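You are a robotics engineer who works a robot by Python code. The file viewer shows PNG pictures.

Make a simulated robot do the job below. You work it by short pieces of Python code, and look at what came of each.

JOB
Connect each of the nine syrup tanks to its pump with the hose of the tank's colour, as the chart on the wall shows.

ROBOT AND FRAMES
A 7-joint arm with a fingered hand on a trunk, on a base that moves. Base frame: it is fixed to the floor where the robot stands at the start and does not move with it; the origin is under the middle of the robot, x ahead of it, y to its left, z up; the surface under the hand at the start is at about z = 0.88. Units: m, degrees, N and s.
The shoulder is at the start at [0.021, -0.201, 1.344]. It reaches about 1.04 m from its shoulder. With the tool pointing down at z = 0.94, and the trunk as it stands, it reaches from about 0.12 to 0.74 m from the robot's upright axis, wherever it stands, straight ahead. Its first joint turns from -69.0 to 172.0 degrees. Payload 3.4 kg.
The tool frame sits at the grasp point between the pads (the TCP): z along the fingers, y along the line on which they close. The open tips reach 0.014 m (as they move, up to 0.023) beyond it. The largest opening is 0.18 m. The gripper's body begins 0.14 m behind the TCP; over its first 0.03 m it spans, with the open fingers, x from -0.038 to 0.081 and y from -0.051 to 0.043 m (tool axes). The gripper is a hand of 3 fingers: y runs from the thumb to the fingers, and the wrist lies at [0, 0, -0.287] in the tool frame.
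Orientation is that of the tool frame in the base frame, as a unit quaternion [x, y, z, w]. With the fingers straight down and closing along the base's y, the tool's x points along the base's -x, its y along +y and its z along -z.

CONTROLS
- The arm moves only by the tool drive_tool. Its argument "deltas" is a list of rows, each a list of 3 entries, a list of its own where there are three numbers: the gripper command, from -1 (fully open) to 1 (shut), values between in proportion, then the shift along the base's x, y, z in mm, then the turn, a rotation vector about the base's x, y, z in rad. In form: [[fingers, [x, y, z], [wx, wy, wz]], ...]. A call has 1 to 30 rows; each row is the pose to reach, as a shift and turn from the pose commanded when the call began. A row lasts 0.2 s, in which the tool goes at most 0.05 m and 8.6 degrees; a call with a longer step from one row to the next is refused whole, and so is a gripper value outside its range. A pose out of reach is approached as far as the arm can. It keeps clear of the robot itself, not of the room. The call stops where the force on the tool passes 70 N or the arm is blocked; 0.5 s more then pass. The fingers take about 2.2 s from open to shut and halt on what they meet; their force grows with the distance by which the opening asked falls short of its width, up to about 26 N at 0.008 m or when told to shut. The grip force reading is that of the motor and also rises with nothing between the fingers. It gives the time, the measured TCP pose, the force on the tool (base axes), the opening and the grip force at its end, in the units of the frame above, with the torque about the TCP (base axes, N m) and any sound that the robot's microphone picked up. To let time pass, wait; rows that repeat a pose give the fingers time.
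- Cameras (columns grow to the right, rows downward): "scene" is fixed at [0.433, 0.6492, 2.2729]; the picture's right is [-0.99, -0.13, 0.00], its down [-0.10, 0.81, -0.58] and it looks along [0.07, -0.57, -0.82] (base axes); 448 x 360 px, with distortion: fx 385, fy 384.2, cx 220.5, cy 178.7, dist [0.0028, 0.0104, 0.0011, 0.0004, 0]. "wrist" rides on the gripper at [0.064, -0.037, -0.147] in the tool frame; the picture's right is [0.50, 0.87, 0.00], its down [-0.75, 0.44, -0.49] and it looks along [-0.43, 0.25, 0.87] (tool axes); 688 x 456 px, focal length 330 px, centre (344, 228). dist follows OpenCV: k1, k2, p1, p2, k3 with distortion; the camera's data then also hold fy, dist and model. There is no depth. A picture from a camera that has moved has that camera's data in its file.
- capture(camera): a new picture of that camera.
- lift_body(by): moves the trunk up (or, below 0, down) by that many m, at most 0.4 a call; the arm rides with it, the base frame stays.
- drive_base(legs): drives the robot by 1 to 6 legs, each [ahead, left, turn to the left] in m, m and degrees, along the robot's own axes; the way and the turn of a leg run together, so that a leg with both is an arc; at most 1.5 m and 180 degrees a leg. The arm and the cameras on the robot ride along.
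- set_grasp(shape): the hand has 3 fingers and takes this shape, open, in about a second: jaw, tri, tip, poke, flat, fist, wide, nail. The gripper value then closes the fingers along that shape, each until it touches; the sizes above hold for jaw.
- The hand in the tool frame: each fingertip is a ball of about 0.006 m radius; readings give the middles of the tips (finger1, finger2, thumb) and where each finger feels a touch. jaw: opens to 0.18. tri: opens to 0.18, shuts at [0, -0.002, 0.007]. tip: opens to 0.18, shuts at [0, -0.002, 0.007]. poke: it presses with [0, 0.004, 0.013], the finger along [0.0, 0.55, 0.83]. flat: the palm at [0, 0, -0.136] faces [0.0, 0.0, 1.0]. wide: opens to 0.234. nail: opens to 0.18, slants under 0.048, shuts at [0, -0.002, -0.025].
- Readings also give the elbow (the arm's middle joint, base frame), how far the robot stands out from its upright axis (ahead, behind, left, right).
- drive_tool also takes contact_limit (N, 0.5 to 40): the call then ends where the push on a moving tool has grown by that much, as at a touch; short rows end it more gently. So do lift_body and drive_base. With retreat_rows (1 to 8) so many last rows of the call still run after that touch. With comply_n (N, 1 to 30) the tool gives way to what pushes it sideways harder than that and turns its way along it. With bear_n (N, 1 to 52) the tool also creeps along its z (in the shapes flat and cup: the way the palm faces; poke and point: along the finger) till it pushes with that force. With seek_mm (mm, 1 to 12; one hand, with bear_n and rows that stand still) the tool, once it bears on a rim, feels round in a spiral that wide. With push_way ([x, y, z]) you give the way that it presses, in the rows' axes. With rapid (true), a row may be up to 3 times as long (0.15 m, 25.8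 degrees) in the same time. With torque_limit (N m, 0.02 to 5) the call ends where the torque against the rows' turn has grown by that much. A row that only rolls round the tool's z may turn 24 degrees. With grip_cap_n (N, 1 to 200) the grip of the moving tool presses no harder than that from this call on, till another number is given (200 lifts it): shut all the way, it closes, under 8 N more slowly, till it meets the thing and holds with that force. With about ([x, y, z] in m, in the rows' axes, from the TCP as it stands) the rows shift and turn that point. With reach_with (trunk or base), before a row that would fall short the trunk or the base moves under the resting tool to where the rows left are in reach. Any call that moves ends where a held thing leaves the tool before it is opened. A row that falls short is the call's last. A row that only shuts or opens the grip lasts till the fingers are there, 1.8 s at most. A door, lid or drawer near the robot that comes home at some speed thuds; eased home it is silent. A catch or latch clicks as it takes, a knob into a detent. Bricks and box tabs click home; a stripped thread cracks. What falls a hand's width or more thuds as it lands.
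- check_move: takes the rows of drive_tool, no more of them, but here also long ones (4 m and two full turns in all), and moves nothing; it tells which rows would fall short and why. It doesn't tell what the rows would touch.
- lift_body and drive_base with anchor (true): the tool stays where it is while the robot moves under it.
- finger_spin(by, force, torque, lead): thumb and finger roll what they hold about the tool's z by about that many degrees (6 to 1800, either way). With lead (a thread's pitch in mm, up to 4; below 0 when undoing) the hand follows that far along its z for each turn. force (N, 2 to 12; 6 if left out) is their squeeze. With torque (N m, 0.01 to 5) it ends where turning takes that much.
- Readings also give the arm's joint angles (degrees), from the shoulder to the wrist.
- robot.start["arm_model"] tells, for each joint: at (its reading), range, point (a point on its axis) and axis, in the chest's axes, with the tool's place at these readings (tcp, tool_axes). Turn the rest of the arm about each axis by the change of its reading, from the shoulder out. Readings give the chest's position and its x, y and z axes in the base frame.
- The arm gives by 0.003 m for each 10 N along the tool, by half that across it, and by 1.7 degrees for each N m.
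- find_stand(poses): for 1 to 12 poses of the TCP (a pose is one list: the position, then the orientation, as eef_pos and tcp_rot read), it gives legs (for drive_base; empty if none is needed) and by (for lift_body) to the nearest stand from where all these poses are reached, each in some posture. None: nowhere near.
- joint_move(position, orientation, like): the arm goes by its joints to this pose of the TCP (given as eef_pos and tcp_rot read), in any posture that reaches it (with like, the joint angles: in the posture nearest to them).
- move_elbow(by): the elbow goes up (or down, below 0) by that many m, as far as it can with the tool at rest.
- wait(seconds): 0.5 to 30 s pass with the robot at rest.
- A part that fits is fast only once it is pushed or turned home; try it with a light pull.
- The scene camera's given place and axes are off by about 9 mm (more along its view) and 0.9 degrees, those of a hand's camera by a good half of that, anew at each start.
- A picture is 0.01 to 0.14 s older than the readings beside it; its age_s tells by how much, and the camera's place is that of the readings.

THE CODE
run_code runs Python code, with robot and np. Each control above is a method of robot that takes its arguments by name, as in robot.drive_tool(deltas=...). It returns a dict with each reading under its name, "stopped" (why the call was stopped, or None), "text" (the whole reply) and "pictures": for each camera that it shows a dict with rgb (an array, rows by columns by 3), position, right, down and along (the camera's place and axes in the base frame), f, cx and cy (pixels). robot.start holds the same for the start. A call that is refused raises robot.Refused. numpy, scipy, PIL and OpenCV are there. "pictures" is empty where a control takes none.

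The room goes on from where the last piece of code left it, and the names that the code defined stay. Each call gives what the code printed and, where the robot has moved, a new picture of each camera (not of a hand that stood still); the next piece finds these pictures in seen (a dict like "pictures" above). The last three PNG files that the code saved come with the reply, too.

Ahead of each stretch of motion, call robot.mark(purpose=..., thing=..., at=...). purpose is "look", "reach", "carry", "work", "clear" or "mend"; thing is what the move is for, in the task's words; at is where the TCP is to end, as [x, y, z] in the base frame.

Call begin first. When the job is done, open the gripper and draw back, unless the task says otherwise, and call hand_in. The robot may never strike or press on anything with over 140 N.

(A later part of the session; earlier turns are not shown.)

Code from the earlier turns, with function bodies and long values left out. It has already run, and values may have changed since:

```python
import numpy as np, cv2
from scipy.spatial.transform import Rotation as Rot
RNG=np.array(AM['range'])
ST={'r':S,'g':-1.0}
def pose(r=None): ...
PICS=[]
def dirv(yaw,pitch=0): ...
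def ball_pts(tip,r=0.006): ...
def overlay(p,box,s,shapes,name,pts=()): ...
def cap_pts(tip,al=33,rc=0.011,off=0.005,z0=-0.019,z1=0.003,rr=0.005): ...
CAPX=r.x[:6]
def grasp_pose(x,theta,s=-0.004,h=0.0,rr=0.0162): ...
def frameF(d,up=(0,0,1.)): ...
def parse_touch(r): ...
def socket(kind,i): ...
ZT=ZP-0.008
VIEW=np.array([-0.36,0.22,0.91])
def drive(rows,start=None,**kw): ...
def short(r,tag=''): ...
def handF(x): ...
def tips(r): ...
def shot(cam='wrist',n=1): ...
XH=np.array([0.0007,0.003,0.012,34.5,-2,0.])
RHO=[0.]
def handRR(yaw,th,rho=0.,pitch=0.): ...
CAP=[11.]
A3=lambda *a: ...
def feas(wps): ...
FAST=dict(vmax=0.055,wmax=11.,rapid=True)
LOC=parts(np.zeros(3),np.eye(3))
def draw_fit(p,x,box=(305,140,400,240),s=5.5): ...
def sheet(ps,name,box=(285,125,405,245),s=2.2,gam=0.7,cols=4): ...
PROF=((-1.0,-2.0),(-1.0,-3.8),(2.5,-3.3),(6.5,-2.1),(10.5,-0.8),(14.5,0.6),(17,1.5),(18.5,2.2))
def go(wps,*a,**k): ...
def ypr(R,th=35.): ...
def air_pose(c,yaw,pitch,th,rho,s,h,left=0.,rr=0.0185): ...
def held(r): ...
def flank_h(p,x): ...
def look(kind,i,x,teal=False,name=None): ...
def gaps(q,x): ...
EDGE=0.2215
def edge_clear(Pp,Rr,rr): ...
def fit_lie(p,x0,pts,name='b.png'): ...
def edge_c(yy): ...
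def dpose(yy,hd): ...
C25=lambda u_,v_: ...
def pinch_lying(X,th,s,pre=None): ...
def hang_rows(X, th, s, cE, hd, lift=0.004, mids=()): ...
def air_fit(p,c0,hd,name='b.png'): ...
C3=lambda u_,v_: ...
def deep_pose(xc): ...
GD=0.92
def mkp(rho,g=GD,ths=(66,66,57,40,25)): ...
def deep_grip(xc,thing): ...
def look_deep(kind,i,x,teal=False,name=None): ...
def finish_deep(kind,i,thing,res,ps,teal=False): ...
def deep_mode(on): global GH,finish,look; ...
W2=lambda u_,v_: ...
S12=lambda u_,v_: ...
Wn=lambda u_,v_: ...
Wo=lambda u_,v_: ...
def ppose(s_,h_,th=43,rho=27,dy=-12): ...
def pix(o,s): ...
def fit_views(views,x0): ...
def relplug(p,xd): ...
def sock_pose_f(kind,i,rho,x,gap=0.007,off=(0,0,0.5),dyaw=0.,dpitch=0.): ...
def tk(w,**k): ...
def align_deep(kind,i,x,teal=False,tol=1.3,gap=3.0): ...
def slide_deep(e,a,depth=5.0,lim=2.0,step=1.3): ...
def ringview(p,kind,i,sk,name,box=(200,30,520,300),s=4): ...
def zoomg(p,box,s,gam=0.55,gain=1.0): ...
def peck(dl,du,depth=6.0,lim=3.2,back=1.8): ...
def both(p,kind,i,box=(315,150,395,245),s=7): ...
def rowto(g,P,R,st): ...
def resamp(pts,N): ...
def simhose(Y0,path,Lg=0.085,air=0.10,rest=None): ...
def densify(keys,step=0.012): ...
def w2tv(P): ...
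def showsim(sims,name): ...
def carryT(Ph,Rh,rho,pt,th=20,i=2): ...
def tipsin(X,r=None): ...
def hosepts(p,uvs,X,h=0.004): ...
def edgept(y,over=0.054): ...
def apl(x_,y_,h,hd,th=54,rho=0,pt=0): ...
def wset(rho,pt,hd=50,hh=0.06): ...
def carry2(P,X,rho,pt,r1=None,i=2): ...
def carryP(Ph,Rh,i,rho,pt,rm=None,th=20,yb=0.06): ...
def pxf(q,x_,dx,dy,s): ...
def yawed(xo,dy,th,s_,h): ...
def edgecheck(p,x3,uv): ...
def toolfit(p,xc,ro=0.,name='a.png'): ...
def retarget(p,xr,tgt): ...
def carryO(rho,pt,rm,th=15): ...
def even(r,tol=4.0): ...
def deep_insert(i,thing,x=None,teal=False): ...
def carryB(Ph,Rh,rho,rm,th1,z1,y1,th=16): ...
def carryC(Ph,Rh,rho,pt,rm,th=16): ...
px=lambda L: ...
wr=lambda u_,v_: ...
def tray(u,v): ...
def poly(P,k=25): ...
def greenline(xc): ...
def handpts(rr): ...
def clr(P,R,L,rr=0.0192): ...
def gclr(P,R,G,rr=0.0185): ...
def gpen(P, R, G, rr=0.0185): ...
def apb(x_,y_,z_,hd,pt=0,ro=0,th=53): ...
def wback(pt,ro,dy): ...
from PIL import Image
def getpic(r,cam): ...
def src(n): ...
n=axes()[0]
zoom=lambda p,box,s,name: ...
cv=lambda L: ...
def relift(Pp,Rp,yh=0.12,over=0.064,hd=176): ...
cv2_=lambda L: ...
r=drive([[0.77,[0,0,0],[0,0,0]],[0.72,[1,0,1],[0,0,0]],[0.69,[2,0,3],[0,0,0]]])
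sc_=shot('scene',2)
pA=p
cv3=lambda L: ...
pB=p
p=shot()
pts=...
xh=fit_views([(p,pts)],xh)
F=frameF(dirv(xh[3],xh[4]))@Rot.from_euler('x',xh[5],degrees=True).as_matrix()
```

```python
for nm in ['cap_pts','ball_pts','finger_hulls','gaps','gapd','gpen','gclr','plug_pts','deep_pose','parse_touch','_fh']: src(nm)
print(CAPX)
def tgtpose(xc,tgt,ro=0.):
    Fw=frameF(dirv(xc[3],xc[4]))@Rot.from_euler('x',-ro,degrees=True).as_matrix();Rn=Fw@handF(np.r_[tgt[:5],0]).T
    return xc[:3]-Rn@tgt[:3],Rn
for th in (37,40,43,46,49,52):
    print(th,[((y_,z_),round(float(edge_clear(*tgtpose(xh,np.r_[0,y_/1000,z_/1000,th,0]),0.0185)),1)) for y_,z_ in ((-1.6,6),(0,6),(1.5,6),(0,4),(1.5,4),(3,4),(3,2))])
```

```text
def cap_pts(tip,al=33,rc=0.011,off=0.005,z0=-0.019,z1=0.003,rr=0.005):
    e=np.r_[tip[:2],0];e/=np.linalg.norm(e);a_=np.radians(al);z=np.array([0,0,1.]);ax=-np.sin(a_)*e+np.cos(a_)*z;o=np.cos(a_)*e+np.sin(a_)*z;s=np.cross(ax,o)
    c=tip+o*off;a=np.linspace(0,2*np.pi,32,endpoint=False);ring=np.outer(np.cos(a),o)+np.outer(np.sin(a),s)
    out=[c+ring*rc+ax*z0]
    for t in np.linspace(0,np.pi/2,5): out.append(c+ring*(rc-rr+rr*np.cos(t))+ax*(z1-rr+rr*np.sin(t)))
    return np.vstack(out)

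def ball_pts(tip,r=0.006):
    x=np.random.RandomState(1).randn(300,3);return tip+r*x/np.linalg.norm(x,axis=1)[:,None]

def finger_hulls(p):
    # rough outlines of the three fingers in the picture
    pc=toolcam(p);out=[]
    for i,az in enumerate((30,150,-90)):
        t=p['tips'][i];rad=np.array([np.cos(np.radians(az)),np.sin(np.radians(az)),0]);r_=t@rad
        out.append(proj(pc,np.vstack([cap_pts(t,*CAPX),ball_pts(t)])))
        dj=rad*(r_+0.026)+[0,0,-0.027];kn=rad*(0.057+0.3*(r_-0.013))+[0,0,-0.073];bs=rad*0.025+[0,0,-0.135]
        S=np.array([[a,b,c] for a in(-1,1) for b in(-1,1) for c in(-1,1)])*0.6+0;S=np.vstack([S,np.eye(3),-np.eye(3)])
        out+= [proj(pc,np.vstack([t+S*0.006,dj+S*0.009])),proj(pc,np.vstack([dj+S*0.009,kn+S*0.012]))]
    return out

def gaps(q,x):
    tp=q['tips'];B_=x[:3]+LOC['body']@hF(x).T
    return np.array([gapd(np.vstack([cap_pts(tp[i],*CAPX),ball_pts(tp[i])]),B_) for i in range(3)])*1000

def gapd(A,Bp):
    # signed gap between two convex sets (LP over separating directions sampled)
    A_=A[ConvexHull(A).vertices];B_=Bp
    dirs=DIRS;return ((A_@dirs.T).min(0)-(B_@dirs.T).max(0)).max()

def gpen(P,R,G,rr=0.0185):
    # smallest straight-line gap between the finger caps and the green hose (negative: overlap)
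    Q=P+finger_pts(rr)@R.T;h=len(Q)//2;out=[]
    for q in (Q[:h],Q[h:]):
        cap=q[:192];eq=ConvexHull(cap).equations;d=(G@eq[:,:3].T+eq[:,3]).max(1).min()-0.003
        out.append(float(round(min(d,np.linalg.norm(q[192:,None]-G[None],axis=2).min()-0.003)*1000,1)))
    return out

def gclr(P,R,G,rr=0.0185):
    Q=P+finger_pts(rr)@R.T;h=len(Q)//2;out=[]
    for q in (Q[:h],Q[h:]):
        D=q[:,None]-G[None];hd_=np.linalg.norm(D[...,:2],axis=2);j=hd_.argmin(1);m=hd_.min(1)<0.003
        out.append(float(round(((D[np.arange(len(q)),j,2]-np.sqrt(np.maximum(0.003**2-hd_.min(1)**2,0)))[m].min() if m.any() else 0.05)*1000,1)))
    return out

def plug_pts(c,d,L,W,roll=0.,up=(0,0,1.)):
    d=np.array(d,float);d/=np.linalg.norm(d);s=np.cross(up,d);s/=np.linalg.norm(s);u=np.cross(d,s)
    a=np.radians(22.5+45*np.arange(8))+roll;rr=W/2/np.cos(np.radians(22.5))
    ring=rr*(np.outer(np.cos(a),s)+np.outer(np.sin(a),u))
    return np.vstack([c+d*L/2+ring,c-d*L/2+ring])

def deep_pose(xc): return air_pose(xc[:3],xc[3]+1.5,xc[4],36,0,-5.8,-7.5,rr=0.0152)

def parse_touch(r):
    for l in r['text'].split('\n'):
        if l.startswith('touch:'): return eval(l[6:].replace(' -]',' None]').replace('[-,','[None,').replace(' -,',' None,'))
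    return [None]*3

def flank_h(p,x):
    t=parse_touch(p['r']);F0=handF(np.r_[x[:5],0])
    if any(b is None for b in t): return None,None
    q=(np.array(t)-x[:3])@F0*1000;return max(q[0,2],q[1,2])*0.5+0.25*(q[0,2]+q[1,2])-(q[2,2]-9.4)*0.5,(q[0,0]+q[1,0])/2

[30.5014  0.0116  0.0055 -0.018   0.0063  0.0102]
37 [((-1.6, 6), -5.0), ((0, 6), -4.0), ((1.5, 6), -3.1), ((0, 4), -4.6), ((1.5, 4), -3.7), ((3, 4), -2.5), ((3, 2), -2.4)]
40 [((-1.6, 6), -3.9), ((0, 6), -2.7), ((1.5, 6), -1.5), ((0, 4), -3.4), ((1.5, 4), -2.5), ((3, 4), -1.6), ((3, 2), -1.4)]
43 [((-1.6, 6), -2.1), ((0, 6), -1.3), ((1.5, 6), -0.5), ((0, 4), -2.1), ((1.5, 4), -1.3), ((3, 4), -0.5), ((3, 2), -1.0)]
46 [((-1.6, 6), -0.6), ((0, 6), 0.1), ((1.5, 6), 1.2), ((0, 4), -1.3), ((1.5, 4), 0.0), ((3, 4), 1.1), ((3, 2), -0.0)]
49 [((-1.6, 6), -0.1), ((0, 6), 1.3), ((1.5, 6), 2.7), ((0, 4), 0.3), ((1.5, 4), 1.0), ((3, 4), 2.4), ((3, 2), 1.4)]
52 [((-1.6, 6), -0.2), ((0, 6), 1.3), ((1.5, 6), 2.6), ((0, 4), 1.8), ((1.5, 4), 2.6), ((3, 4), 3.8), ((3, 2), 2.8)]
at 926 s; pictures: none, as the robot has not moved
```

```python
TG=np.r_[0,0.0012,0.004,46,0,0]
Pg,Rg=tgtpose(xh,TG);uP=frameF(dirv(xh[3],xh[4]))[:,2]
Pa=Pg+uP*0.014;print(Pg,Pa,edge_clear(Pg,Rg,0.0185),edge_clear(Pa,Rg,0.02))
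p0,R0_=pose()
robot.mark(purpose='reach',thing='cola hose plug',at=Pg.tolist())
w=[(p0*0.5+Pa*0.5+[0,0,0.014],Rg,0.69),(Pa,Rg,0.69)]
r=go(w,vmax=0.014,wmax=5,tag='over');tips(r)
p=shot();xr,x0=toolfit(p,xh)
Pg,Rg,xc=retarget(p,xr,TG);print(xc,'overhang',(EDGE-xc[:3]@n)*1000,'clear',edge_clear(Pg,Rg,0.0185),Pg)
```

```text
[0.2078 0.1102 0.8771] [0.2042 0.1105 0.8906] -0.2272207880963939 6.663026948095559
over t 927.6 pos [0.2037, 0.1116, 0.8919] F [0.8, 0.6, 0.1] w 0.0272 grip 0.0 [] 
   tips [[16.9, 9.6, 7.3], [-16.8, 9.5, 7.1], [-0.7, -19.9, 6.9]] D 29.5
predicted [ 0.2 11.2 12.8] [45.9  0.1] fit [ 0.1 10.2  9.4] [44.9  0.5 24.8] (272, 0.39)
[  0.2076   0.1099   0.8759 174.8194 -15.7872] overhang 30.28378820415459 clear 2.3986636276455977 [0.2086 0.1104 0.8811]
at 928 s; pictures: scene, wrist, a.png
```

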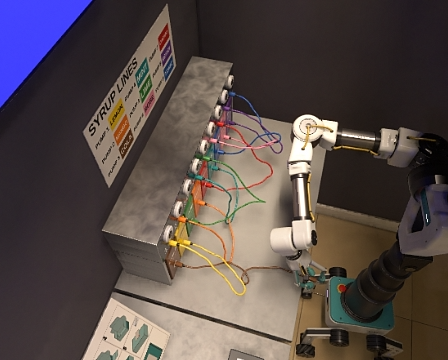

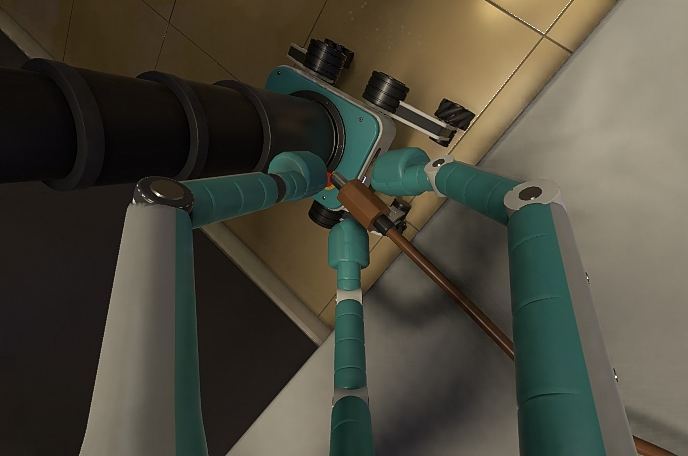

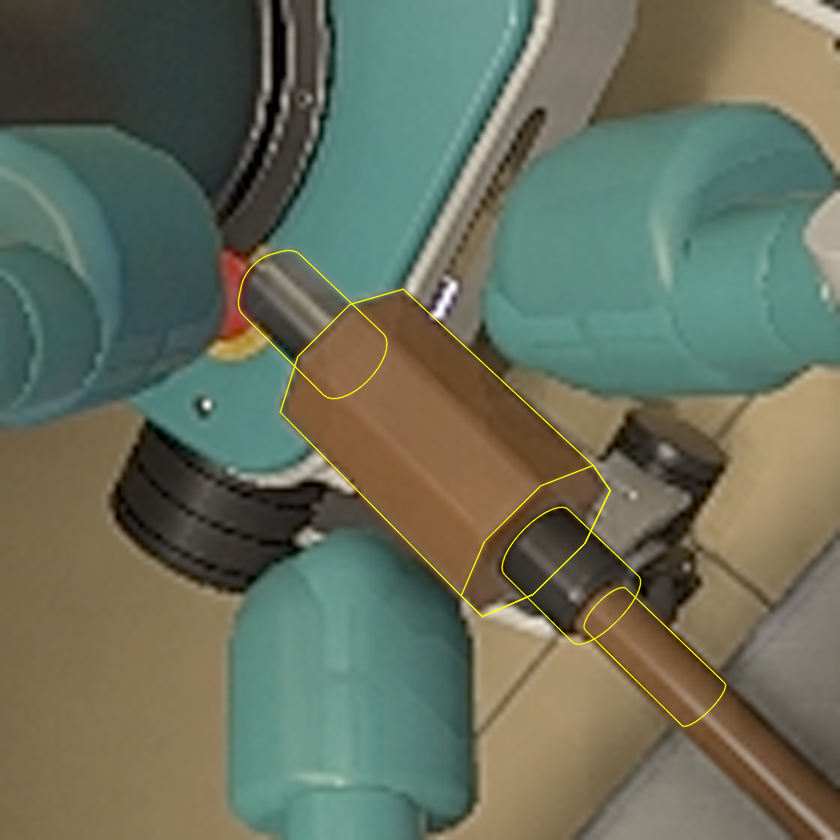

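```python
TG=np.r_[0,0.0004,0.0042,43.5,0,0]
Pg,Rg,xc=retarget(p,xr,TG);print('clear',edge_clear(Pg,Rg,0.0195),Pg)
r=go([(Pg,Rg,0.69)],vmax=0.004,wmax=3,contact_limit=2.0,tag='down');tips(r)
pa=shot();xr,x0=toolfit(pa,xc,name='a.png')
good=abs(xr[0])<0.002 and xr[1]<0.0025 and xr[2]<0.0065
if good:
    deep_mode(True)
    r=drive([[g_,[0,0,0],[0,0,0]] for g_ in (0.77,0.85,GD,GD)],grip_cap_n=16);short(r,'close');tips(r);CAP[0]=16
    pb=shot();xg=fit_wide(pb,np.r_[0.002,0.002,0.006,33,0,0],False,hyp=[(dt,0,ro) for dt in (-6,0,6) for ro in (0,22)],span=8,sy=3.5)
    print('x',(pb['xraw'][:3]*1000).round(1),pb['xraw'][3:].round(1),pb['fit'],'flank',flank_h(pb,xg),held(r),even(r,3.5))
    Image.fromarray(draw_fit(pb,pb['xraw'],(290,130,430,270),6)).save('b.png')
```

```text
clear 1.1069902187363505 [0.2096 0.1103 0.8809]
down t 929.0 pos [0.2093, 0.1106, 0.8818] F [0.0, 0.3, 1.5] w 0.0272 grip 0.0 ['touch: [-, [-0.0359, 0.0253, -0.0142], -]'] 
   tips [[16.9, 9.6, 7.3], [-16.8, 9.5, 7.1], [-0.7, -19.9, 6.9]] D 29.5
predicted [-0.6  2.6  4.4] [43.5  0. ] fit [-0.3  1.9  2.9] [44.6 -0.7 24.1] (267, 0.35)
close t 930.1 pos [0.2095, 0.1107, 0.8816] F [1.0, -0.6, -0.3] w 0.0213 grip 12.9 ['mean force: [0.01, 0.07, -0.01]', 'touch: [[0.0085, 0.0058, 0.0049], [-0.0082, 0.0055, 0.0049], [0.0014, -0.01, 0.006]]'] 
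   tips [[12.1, 6.6, 5.7], [-11.2, 6.4, 6.2], [-0.1, -13.7, 4.9]] D 20.2
x [1.8 5.3 0.5] [41.8 -3.5 26.1] (219, 0.35) flank (np.float64(-1.5160647674073475), np.float64(2.007315728512476)) True True
at 931 s; pictures: scene, wrist, a.png, b.png
```

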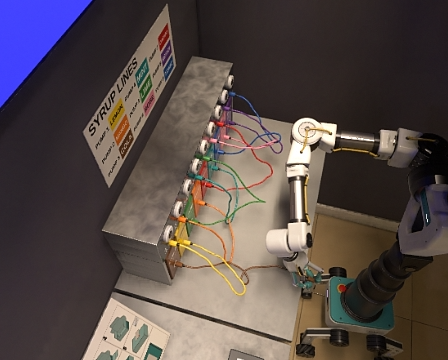

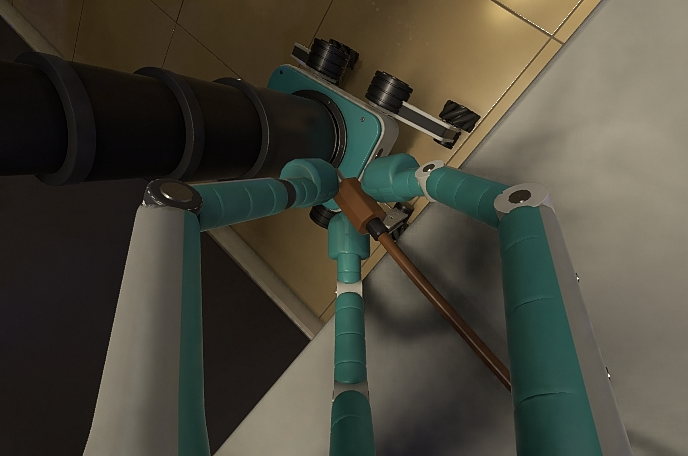

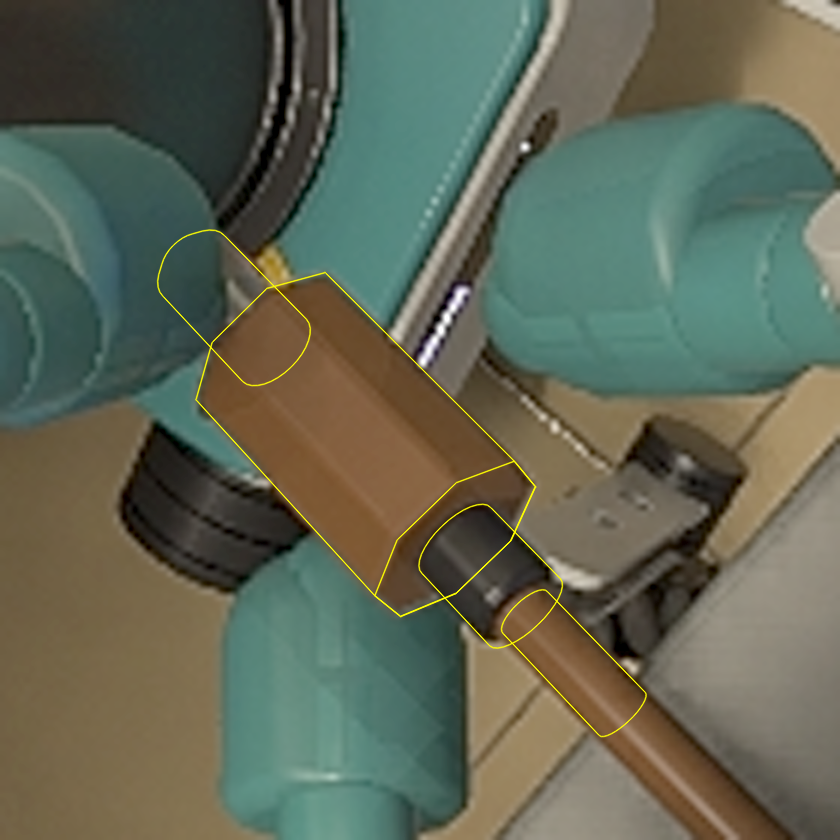

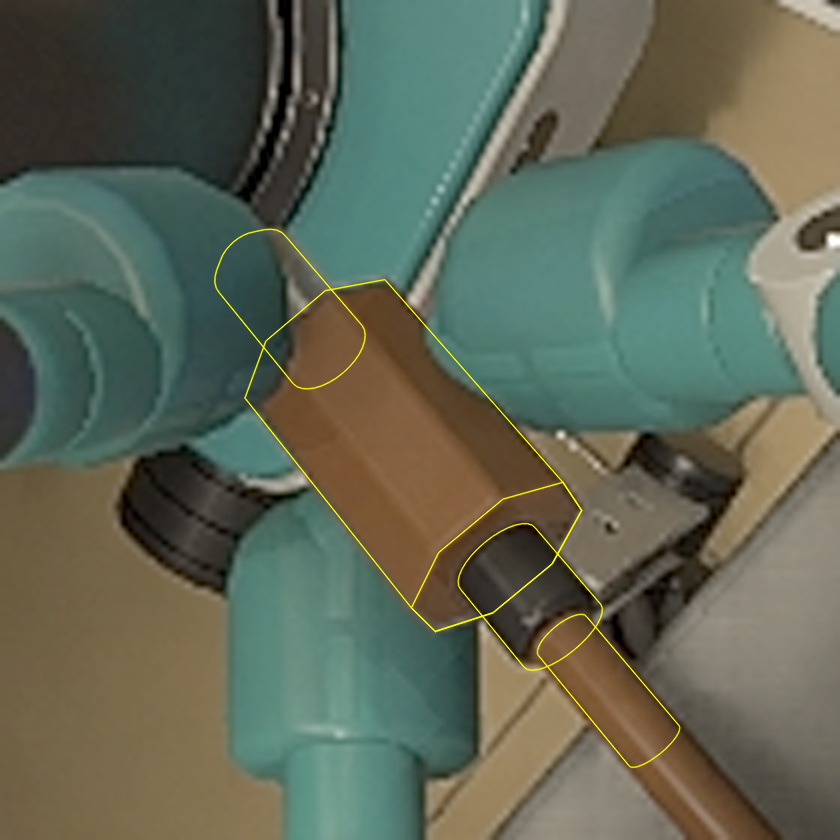

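```python
pc_=shot();xg=fit_wide(pc_,pb['xraw'].copy(),False,hyp=[(dt,0,ro) for dt in (-6,0) for ro in (0,22)],span=8,sy=3.5)
print('x',(pc_['xraw'][:3]*1000).round(1),pc_['xraw'][3:].round(1),pc_['fit'],(xg[:3]*1000).round(1),xg[3:].round(1))
Image.fromarray(draw_fit(pc_,pc_['xraw'],(290,130,430,270),6)).save('b.png')
t=parse_touch(pb['r']);F0=handF(np.r_[pb['xraw'][:5],0]);print([((np.array(b)-pb['xraw'][:3])@F0*1000).round(1).tolist() for b in t], gaps(pb,pb['xraw']))
```

```text
x [1.5 6.3 0.8] [37.1 -3.5 19.7] (226, 0.34) [1.4 6.4 1.3] [37.1 -3.5 19.7]
[[3.3, -6.5, -3.3], [2.5, 10.2, -3.0], [14.3, 1.3, 7.8]] [-3.1114 -0.058  -1.3836]
at 934 s; pictures: b.png
```

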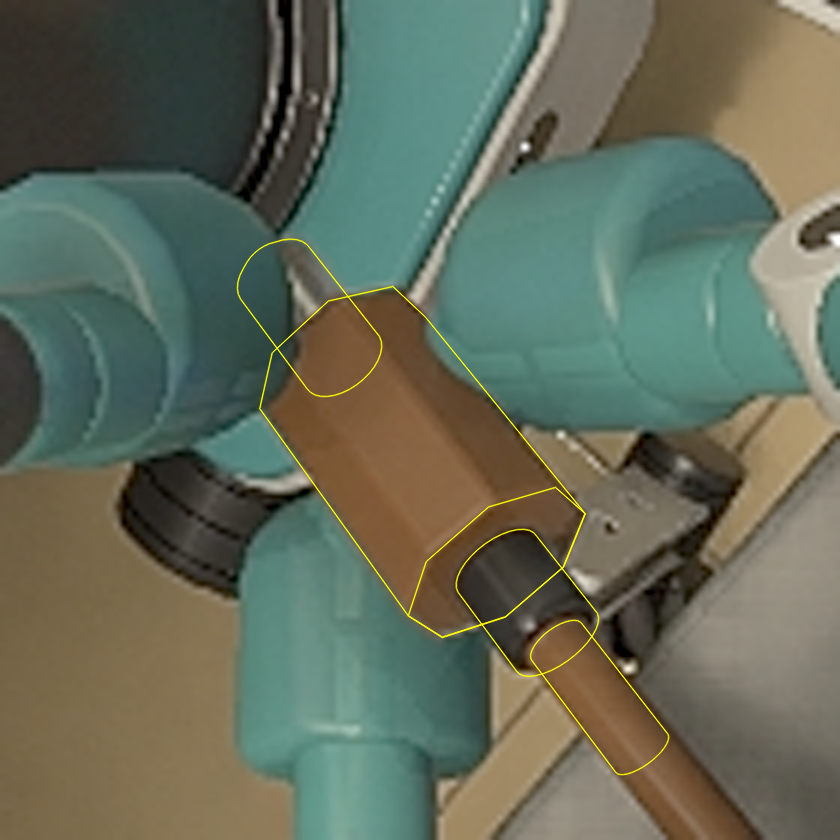

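```python
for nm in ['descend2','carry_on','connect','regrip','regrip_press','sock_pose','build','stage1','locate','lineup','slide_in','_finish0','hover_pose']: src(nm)
print(RNG, ST['r']['joint angles'], ST['r'].get('elbow'))
Ph,Rh=pose()
w=carryB(Ph,Rh,0,0,54,0.99,-0.125,th=25);Q=tk(w,vmax=0.045,wmax=8.4)
for (xs,ys,hd) in ((0.42,-0.02,295),(0.42,-0.06,300),(0.38,-0.08,300),(0.44,-0.04,320)):
    for th in (45,55):
        Ps,Rs_=grasp_pose([xs,ys,hd],th)
        w2=w[:2]+[(A3(0.29,ys-0.03,0.97),handRR(262,58,0),GD),(Ps+[0,0,0.04],Rs_,GD),(Ps,Rs_,GD)]
        print(xs,ys,hd,th,end=' ');Q=tk(w2)
```

```text
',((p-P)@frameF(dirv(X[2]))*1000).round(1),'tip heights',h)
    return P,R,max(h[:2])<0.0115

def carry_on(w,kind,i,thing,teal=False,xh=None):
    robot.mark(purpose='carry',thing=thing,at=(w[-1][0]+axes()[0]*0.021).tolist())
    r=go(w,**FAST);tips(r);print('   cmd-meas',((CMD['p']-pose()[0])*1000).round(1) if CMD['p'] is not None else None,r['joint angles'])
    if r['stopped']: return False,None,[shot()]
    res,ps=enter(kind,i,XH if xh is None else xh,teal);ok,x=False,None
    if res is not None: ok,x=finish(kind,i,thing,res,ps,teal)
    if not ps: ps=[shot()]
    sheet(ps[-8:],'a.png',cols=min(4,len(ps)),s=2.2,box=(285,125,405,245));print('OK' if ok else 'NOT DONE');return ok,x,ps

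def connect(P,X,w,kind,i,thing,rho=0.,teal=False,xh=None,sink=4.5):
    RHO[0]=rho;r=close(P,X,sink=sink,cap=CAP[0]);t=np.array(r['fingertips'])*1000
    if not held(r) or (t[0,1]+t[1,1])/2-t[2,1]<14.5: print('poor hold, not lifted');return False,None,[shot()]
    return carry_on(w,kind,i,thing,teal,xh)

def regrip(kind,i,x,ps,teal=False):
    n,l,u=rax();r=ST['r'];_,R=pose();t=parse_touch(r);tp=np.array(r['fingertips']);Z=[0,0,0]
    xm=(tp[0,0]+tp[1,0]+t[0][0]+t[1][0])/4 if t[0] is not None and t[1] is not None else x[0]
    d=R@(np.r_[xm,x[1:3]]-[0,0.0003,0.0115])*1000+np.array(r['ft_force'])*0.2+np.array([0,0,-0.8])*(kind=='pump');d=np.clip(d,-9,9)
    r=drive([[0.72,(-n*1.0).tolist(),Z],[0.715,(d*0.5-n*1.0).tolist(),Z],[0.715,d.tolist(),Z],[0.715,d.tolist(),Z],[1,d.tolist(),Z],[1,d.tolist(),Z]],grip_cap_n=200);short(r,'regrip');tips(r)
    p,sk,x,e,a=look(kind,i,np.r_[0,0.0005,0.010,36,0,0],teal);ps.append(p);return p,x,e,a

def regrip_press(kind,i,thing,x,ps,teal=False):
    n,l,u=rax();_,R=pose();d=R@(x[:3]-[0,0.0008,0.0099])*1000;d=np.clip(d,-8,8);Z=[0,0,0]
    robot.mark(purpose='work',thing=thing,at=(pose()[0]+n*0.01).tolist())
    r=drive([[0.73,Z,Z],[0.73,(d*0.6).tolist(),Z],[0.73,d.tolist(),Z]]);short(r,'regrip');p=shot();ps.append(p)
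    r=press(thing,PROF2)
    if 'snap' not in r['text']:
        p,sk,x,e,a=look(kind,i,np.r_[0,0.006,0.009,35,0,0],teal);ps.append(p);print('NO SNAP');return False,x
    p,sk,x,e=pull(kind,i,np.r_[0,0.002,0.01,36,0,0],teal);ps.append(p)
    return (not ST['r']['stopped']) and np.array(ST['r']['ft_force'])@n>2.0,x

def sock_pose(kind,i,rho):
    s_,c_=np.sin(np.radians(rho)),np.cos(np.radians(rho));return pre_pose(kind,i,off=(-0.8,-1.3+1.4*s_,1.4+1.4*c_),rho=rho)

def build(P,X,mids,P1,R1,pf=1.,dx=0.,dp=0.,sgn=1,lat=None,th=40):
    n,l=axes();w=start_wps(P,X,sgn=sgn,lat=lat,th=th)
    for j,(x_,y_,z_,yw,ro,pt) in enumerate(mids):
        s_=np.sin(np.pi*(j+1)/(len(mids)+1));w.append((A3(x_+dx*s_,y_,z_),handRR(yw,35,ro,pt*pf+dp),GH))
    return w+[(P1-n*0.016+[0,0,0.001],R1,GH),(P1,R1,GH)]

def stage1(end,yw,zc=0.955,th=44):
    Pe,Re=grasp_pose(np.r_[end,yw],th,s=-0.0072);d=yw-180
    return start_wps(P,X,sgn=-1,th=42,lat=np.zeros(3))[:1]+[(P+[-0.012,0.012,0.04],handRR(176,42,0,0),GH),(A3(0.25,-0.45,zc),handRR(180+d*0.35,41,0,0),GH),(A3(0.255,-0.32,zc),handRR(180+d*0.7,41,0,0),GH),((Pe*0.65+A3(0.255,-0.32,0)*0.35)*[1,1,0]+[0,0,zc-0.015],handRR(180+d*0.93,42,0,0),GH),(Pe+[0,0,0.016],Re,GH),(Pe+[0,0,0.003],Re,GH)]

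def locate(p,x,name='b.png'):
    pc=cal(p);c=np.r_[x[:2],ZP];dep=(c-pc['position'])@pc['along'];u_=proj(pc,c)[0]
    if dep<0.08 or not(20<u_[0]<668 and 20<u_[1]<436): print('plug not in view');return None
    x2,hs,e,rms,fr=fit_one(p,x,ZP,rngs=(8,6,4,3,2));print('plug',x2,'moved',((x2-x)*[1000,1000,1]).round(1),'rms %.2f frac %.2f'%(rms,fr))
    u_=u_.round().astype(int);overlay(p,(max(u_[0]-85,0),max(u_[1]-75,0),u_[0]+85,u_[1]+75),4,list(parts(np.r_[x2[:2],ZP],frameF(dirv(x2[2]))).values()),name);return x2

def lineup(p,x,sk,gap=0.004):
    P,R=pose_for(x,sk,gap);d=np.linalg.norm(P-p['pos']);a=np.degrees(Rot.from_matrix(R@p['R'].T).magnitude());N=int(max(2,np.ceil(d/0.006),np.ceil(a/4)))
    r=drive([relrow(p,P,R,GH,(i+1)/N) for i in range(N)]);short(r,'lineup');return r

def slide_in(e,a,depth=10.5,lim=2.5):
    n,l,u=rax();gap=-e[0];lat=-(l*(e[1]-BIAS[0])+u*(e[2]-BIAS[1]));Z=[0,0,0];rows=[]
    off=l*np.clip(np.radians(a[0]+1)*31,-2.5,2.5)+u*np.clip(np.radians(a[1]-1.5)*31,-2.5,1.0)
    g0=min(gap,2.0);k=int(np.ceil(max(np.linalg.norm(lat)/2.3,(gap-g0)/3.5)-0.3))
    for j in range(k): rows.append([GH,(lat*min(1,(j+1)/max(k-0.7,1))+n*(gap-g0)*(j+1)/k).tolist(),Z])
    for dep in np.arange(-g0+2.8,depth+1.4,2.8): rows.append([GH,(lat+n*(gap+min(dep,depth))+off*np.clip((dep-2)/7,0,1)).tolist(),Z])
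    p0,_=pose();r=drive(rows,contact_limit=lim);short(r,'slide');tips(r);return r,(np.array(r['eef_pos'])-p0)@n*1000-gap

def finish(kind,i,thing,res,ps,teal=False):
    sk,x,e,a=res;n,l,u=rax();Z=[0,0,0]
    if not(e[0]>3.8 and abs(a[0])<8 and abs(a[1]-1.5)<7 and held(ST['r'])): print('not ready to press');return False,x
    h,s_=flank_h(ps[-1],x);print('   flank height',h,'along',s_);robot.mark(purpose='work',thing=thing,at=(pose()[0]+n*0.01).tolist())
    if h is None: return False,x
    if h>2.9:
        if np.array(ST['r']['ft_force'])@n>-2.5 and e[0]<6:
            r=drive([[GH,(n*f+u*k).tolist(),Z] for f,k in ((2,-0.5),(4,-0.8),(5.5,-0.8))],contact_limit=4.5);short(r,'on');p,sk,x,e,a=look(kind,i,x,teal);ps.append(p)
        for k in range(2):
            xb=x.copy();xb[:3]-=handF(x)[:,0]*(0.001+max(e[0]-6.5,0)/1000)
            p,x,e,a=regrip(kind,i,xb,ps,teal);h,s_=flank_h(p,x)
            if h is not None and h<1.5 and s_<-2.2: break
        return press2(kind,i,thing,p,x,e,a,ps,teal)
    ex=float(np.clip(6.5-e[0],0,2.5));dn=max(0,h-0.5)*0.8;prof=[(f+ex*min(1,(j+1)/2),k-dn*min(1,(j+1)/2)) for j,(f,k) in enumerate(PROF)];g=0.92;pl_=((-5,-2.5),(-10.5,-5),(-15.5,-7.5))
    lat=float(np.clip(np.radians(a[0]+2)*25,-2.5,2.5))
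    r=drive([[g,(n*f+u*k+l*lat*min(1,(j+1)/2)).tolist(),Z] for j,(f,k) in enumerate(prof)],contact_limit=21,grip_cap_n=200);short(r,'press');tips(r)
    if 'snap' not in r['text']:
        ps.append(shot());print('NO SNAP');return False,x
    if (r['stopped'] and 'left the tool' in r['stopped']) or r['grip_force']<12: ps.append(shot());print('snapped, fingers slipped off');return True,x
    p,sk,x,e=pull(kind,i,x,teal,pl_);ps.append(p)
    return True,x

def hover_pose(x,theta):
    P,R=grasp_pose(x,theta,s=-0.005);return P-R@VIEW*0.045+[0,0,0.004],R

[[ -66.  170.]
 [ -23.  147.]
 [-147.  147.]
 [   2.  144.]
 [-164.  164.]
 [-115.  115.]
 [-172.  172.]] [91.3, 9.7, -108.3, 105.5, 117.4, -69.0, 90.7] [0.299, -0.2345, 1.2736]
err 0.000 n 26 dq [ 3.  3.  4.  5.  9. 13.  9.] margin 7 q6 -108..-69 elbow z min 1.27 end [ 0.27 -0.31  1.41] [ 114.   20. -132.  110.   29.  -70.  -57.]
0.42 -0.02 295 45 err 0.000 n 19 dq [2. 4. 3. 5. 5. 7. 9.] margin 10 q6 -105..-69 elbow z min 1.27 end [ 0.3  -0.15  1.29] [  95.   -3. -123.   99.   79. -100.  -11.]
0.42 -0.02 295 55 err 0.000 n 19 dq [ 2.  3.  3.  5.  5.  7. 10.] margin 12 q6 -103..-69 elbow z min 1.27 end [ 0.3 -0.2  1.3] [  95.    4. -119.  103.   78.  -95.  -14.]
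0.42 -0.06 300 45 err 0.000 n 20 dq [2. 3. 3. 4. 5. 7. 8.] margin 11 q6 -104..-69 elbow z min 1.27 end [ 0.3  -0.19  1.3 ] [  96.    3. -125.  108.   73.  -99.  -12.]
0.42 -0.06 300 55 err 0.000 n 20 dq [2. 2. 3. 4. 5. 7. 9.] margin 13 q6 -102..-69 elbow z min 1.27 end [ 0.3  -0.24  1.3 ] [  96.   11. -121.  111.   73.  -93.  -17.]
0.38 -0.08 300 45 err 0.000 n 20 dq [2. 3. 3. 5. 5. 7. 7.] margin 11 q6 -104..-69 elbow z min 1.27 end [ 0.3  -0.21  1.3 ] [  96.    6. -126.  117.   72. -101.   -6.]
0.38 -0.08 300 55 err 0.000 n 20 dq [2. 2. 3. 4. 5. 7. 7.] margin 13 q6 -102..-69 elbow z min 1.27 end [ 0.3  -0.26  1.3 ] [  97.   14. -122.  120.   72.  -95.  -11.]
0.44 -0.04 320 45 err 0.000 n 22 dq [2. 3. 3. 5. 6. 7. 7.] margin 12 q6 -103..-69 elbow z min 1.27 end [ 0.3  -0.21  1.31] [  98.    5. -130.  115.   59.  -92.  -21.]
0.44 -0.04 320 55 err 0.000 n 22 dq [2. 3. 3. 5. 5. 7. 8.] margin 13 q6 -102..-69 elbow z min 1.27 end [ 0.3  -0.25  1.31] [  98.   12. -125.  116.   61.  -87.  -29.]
at 934 s; pictures: none, as the robot has not moved
```

```python
def gstate(q,x0,hyp=None):
    xg=fit_wide(q,np.r_[x0[:5],0],False,hyp=hyp or [(dt,0,ro) for dt in (-12,-6,0) for ro in (0,22)],span=8,sy=3.5);xr=q['xraw'];F0=handF(np.r_[xg[:5],0]);tp=q['tips']
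    pro=((np.vstack([cap_pts(tp[2],*CAPX),ball_pts(tp[2])])-xg[:3])@F0[:,0]).max()*1000;hf=((tp[:2]-xg[:3])@F0*1000).mean(0)
    t=parse_touch(q['r'])
    print('t',q['r']['time'],'x',(xg[:3]*1000).round(1),xg[3:].round(1),q['fit'],'pin free %.1f'%(27-pro),'fingers',hf.round(1),'touch',[None if b is None else ((np.array(b)-xg[:3])@F0*1000).round(1).tolist() for b in t])
    return xg,27-pro,hf
THING='cola hose plug';RHO[0]=0;BIAS=np.array([-0.2,1.0])
Ph,Rh=pose();hd=ypr(Rh)[0]%360
Ps,Rs_=grasp_pose([0.425,-0.045,305],44)
D1=A3(0.42,-0.055,0.965)
w1=[(Ph+[-0.002,-0.003,0.035],handRR(hd+5,57,0,0),GD),(A3(0.215,0.02,0.955),handRR(hd+40,58,0),GD),(A3(0.29,-0.07,0.975),handRR(262,57,0),GD),(D1,handRR(305,47,0),GD)]
ok_,t_=feas(w1);print(t_[:200])
ps=[]
if ok_:
    robot.mark(purpose='carry',thing=THING,at=(socket('pump',3)-n*0.035).tolist())
    r=go(w1,vmax=0.045,wmax=8.4,tag='carry');tips(r);print(r['joint angles'])
    q=shot();ps.append(q)
    if not r['stopped'] and held(r):
        xg,free,hf=gstate(q,np.r_[0.0015,0.006,0.0015,33,-3,0])
        goon=free>=7.5 and hf[2]<-2.8 and all(b is not None for b in parse_touch(r)) and q['fit'][0]>120
        if goon:
            P1,R1=sock_pose_f('pump',3,0,np.r_[xg[:3],xg[3]-4,xg[4],0],gap=0.007,off=(-0.7,-1.9,1.5))
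            w2=[(A3(0.465,-0.06,1.085),handRR(322,38,0),GD),(A3(P1[0]-0.08,-0.037,1.14),handRR(342,xg[3]+2,0),GD),(P1-n*0.022+[0,0,0.003],R1,GD),(P1,R1,GD)]
            r=go(w2,vmax=0.045,wmax=8.4,tag='to pump');tips(r)
            if not r['stopped']:
                res,ps2=align_deep('pump',3,xg,False,tol=1.9);ps+=ps2
                if res is not None:
                    sk,x,e,a=res;robot.mark(purpose='work',thing=THING,at=(pose()[0]+n*0.018).tolist())
                    r,dep=slide_deep(e,a,depth=9.0,lim=3.0,step=1.8);q,sk,x,e,a=look('pump',3,x,False);ps.append(q)
        else:
            r=go([(Ps+[0,0,0.012],Rs_,GD)],vmax=0.025,wmax=5,tag='lower')
            r=go([(Ps-[0,0,0.003],Rs_,GD)],vmax=0.004,ease=False,contact_limit=1.8,tag='set')
            r=drive([[0.77,[0,0,0.5],[0,0,0]],[0.72,[0,0,2],[0,0,0]],[0.69,[0,0,8],[0,0,0]],[0.69,[0,0,16],[0,0,0]]]);short(r,'open');ps.append(shot())
sheet(ps[-8:],'a.png',cols=min(4,len(ps)),s=3,box=(290,130,430,270))
```

```text
every row is in reach
carry t 941.8 pos [0.4199, -0.0561, 0.963] F [0.4, 0.9, 0.6] w 0.0209 grip 11.4 ['touch: [[0.0053, 0.0055, 0.0037], [-0.0086, 0.0068, 0.0046], [-0.0008, -0.0105, 0.0055]]'] 
   tips [[10.1, 6.5, 4.4], [-11.3, 7.7, 6.4], [0.0, -13.1, 5.8]] D 20.2
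[107.7, 4.5, -123.8, 115.8, 79.1, -95.3, -15.9]
t 941.8 x [-1.4  6.1 -1.6] [39.4 -4.9 17. ] (226, 0.33) pin free -6.2 fingers [ 4.8 -0.4 -5.2] touch [[5.0, -6.3, -2.9], [3.7, 7.5, -4.5], [16.0, 0.7, 8.3]]
lower t 943.1 pos [0.4223, -0.0426, 0.9094] F [-1.2, -1.5, -0.4] w 0.0202 grip 11.5 ['touch: [[0.0057, 0.0045, 0.0037], [-0.0078, 0.0056, 0.0048], [-0.001, -0.0095, 0.0048]]'] 
set t 944.8 pos [0.4236, -0.0417, 0.8961] F [-0.3, 0.5, 1.4] w 0.0208 grip 12.2 ['touch: [[0.0063, 0.0066, 0.0037], [-0.0079, 0.0063, 0.0047], [0.0002, -0.0088, 0.005]]'] STOP: stopped in row 4: the force on the tool changed by as much as was asked; the commanded pose now lies on the ro
open t 946.2 pos [0.4231, -0.0412, 0.9123] F [-0.7, -0.4, 0.4] w 0.0273 grip 0.1 ['touch: [[0.008, 0.0084, 0.0041], -, -]']
at 946 s; pictures: scene, wrist, a.png
```

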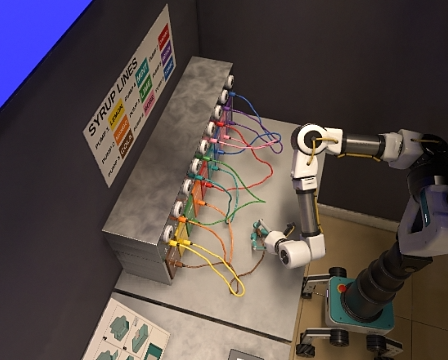

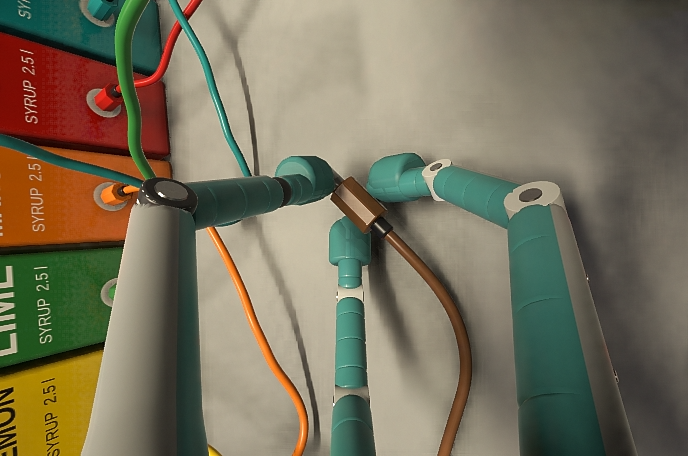

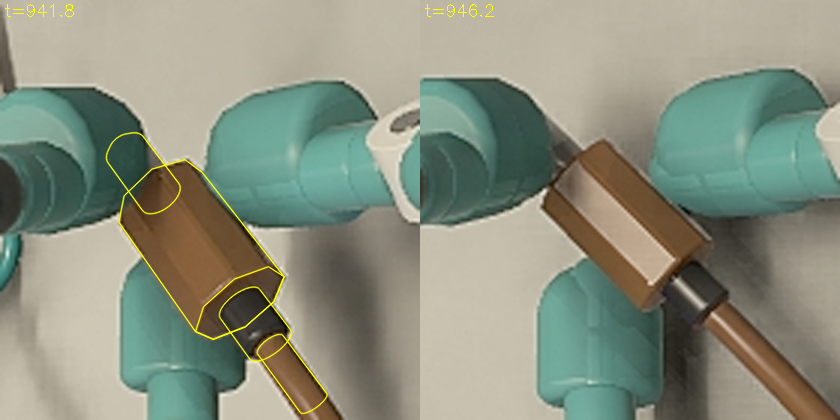

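```python
p=shot();sc_=shot('scene',3)
Image.fromarray(zoomg(sc_,(160,200,330,310),8,0.8)).save('b.png')
Image.fromarray(zoomg(p,(280,120,480,320),6,0.8)).save('a.png')
print(pose()[0],ypr(pose()[1]),p['tips'],ST['r']['joint angles'])
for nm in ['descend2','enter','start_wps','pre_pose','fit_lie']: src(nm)
print(FAST,XH,PROF,VIEW)
```

```text
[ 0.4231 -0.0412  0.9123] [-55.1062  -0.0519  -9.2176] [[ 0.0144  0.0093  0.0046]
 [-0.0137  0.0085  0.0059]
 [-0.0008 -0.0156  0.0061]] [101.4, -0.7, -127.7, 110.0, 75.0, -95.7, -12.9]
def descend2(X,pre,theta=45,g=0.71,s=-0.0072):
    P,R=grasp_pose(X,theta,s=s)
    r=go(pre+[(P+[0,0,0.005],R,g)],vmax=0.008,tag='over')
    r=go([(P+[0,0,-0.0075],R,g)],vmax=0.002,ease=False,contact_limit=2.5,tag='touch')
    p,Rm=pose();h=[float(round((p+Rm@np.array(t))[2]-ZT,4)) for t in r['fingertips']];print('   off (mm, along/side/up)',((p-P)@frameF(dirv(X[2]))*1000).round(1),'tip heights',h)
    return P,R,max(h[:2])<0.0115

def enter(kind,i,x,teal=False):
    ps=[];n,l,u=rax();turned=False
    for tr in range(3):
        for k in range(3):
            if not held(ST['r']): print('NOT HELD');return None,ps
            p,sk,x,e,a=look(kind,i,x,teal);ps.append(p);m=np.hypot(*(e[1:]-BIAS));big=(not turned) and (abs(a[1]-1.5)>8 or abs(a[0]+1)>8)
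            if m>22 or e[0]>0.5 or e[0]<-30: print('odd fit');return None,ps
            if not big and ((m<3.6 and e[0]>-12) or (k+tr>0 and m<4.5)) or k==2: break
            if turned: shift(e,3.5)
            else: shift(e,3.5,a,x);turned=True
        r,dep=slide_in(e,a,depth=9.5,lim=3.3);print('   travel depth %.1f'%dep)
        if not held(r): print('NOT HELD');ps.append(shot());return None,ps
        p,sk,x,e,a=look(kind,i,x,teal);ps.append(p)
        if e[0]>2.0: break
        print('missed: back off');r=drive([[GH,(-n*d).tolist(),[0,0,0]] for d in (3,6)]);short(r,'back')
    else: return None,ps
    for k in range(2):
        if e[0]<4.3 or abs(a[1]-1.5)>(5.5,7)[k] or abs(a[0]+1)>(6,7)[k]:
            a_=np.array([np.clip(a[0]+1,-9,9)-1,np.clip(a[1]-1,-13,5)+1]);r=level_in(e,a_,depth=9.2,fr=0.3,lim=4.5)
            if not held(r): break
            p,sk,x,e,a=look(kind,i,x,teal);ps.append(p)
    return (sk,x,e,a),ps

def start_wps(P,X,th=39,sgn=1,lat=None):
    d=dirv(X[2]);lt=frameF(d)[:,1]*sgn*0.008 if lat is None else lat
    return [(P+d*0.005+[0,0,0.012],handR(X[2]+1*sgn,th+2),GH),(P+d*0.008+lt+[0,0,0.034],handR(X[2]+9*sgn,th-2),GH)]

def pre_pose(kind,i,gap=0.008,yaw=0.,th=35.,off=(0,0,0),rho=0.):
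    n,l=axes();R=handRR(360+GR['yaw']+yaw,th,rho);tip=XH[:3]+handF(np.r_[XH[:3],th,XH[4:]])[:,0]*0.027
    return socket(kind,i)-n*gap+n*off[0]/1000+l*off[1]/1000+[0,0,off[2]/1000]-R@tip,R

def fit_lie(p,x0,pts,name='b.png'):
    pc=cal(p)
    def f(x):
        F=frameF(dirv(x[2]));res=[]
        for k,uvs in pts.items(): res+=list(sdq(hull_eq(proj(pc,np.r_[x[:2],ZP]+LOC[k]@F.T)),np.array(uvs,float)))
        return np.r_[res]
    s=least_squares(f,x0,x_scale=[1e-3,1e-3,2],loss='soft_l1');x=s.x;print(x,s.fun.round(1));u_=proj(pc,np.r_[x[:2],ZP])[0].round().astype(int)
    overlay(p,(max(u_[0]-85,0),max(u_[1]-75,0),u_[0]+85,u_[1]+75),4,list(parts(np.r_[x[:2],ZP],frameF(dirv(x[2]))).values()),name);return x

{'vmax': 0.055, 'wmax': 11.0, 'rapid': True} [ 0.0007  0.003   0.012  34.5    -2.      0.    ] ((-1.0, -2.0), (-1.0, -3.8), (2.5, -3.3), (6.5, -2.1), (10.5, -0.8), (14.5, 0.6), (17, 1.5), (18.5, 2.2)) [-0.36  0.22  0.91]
at 946 s; pictures: b.png, a.png
```

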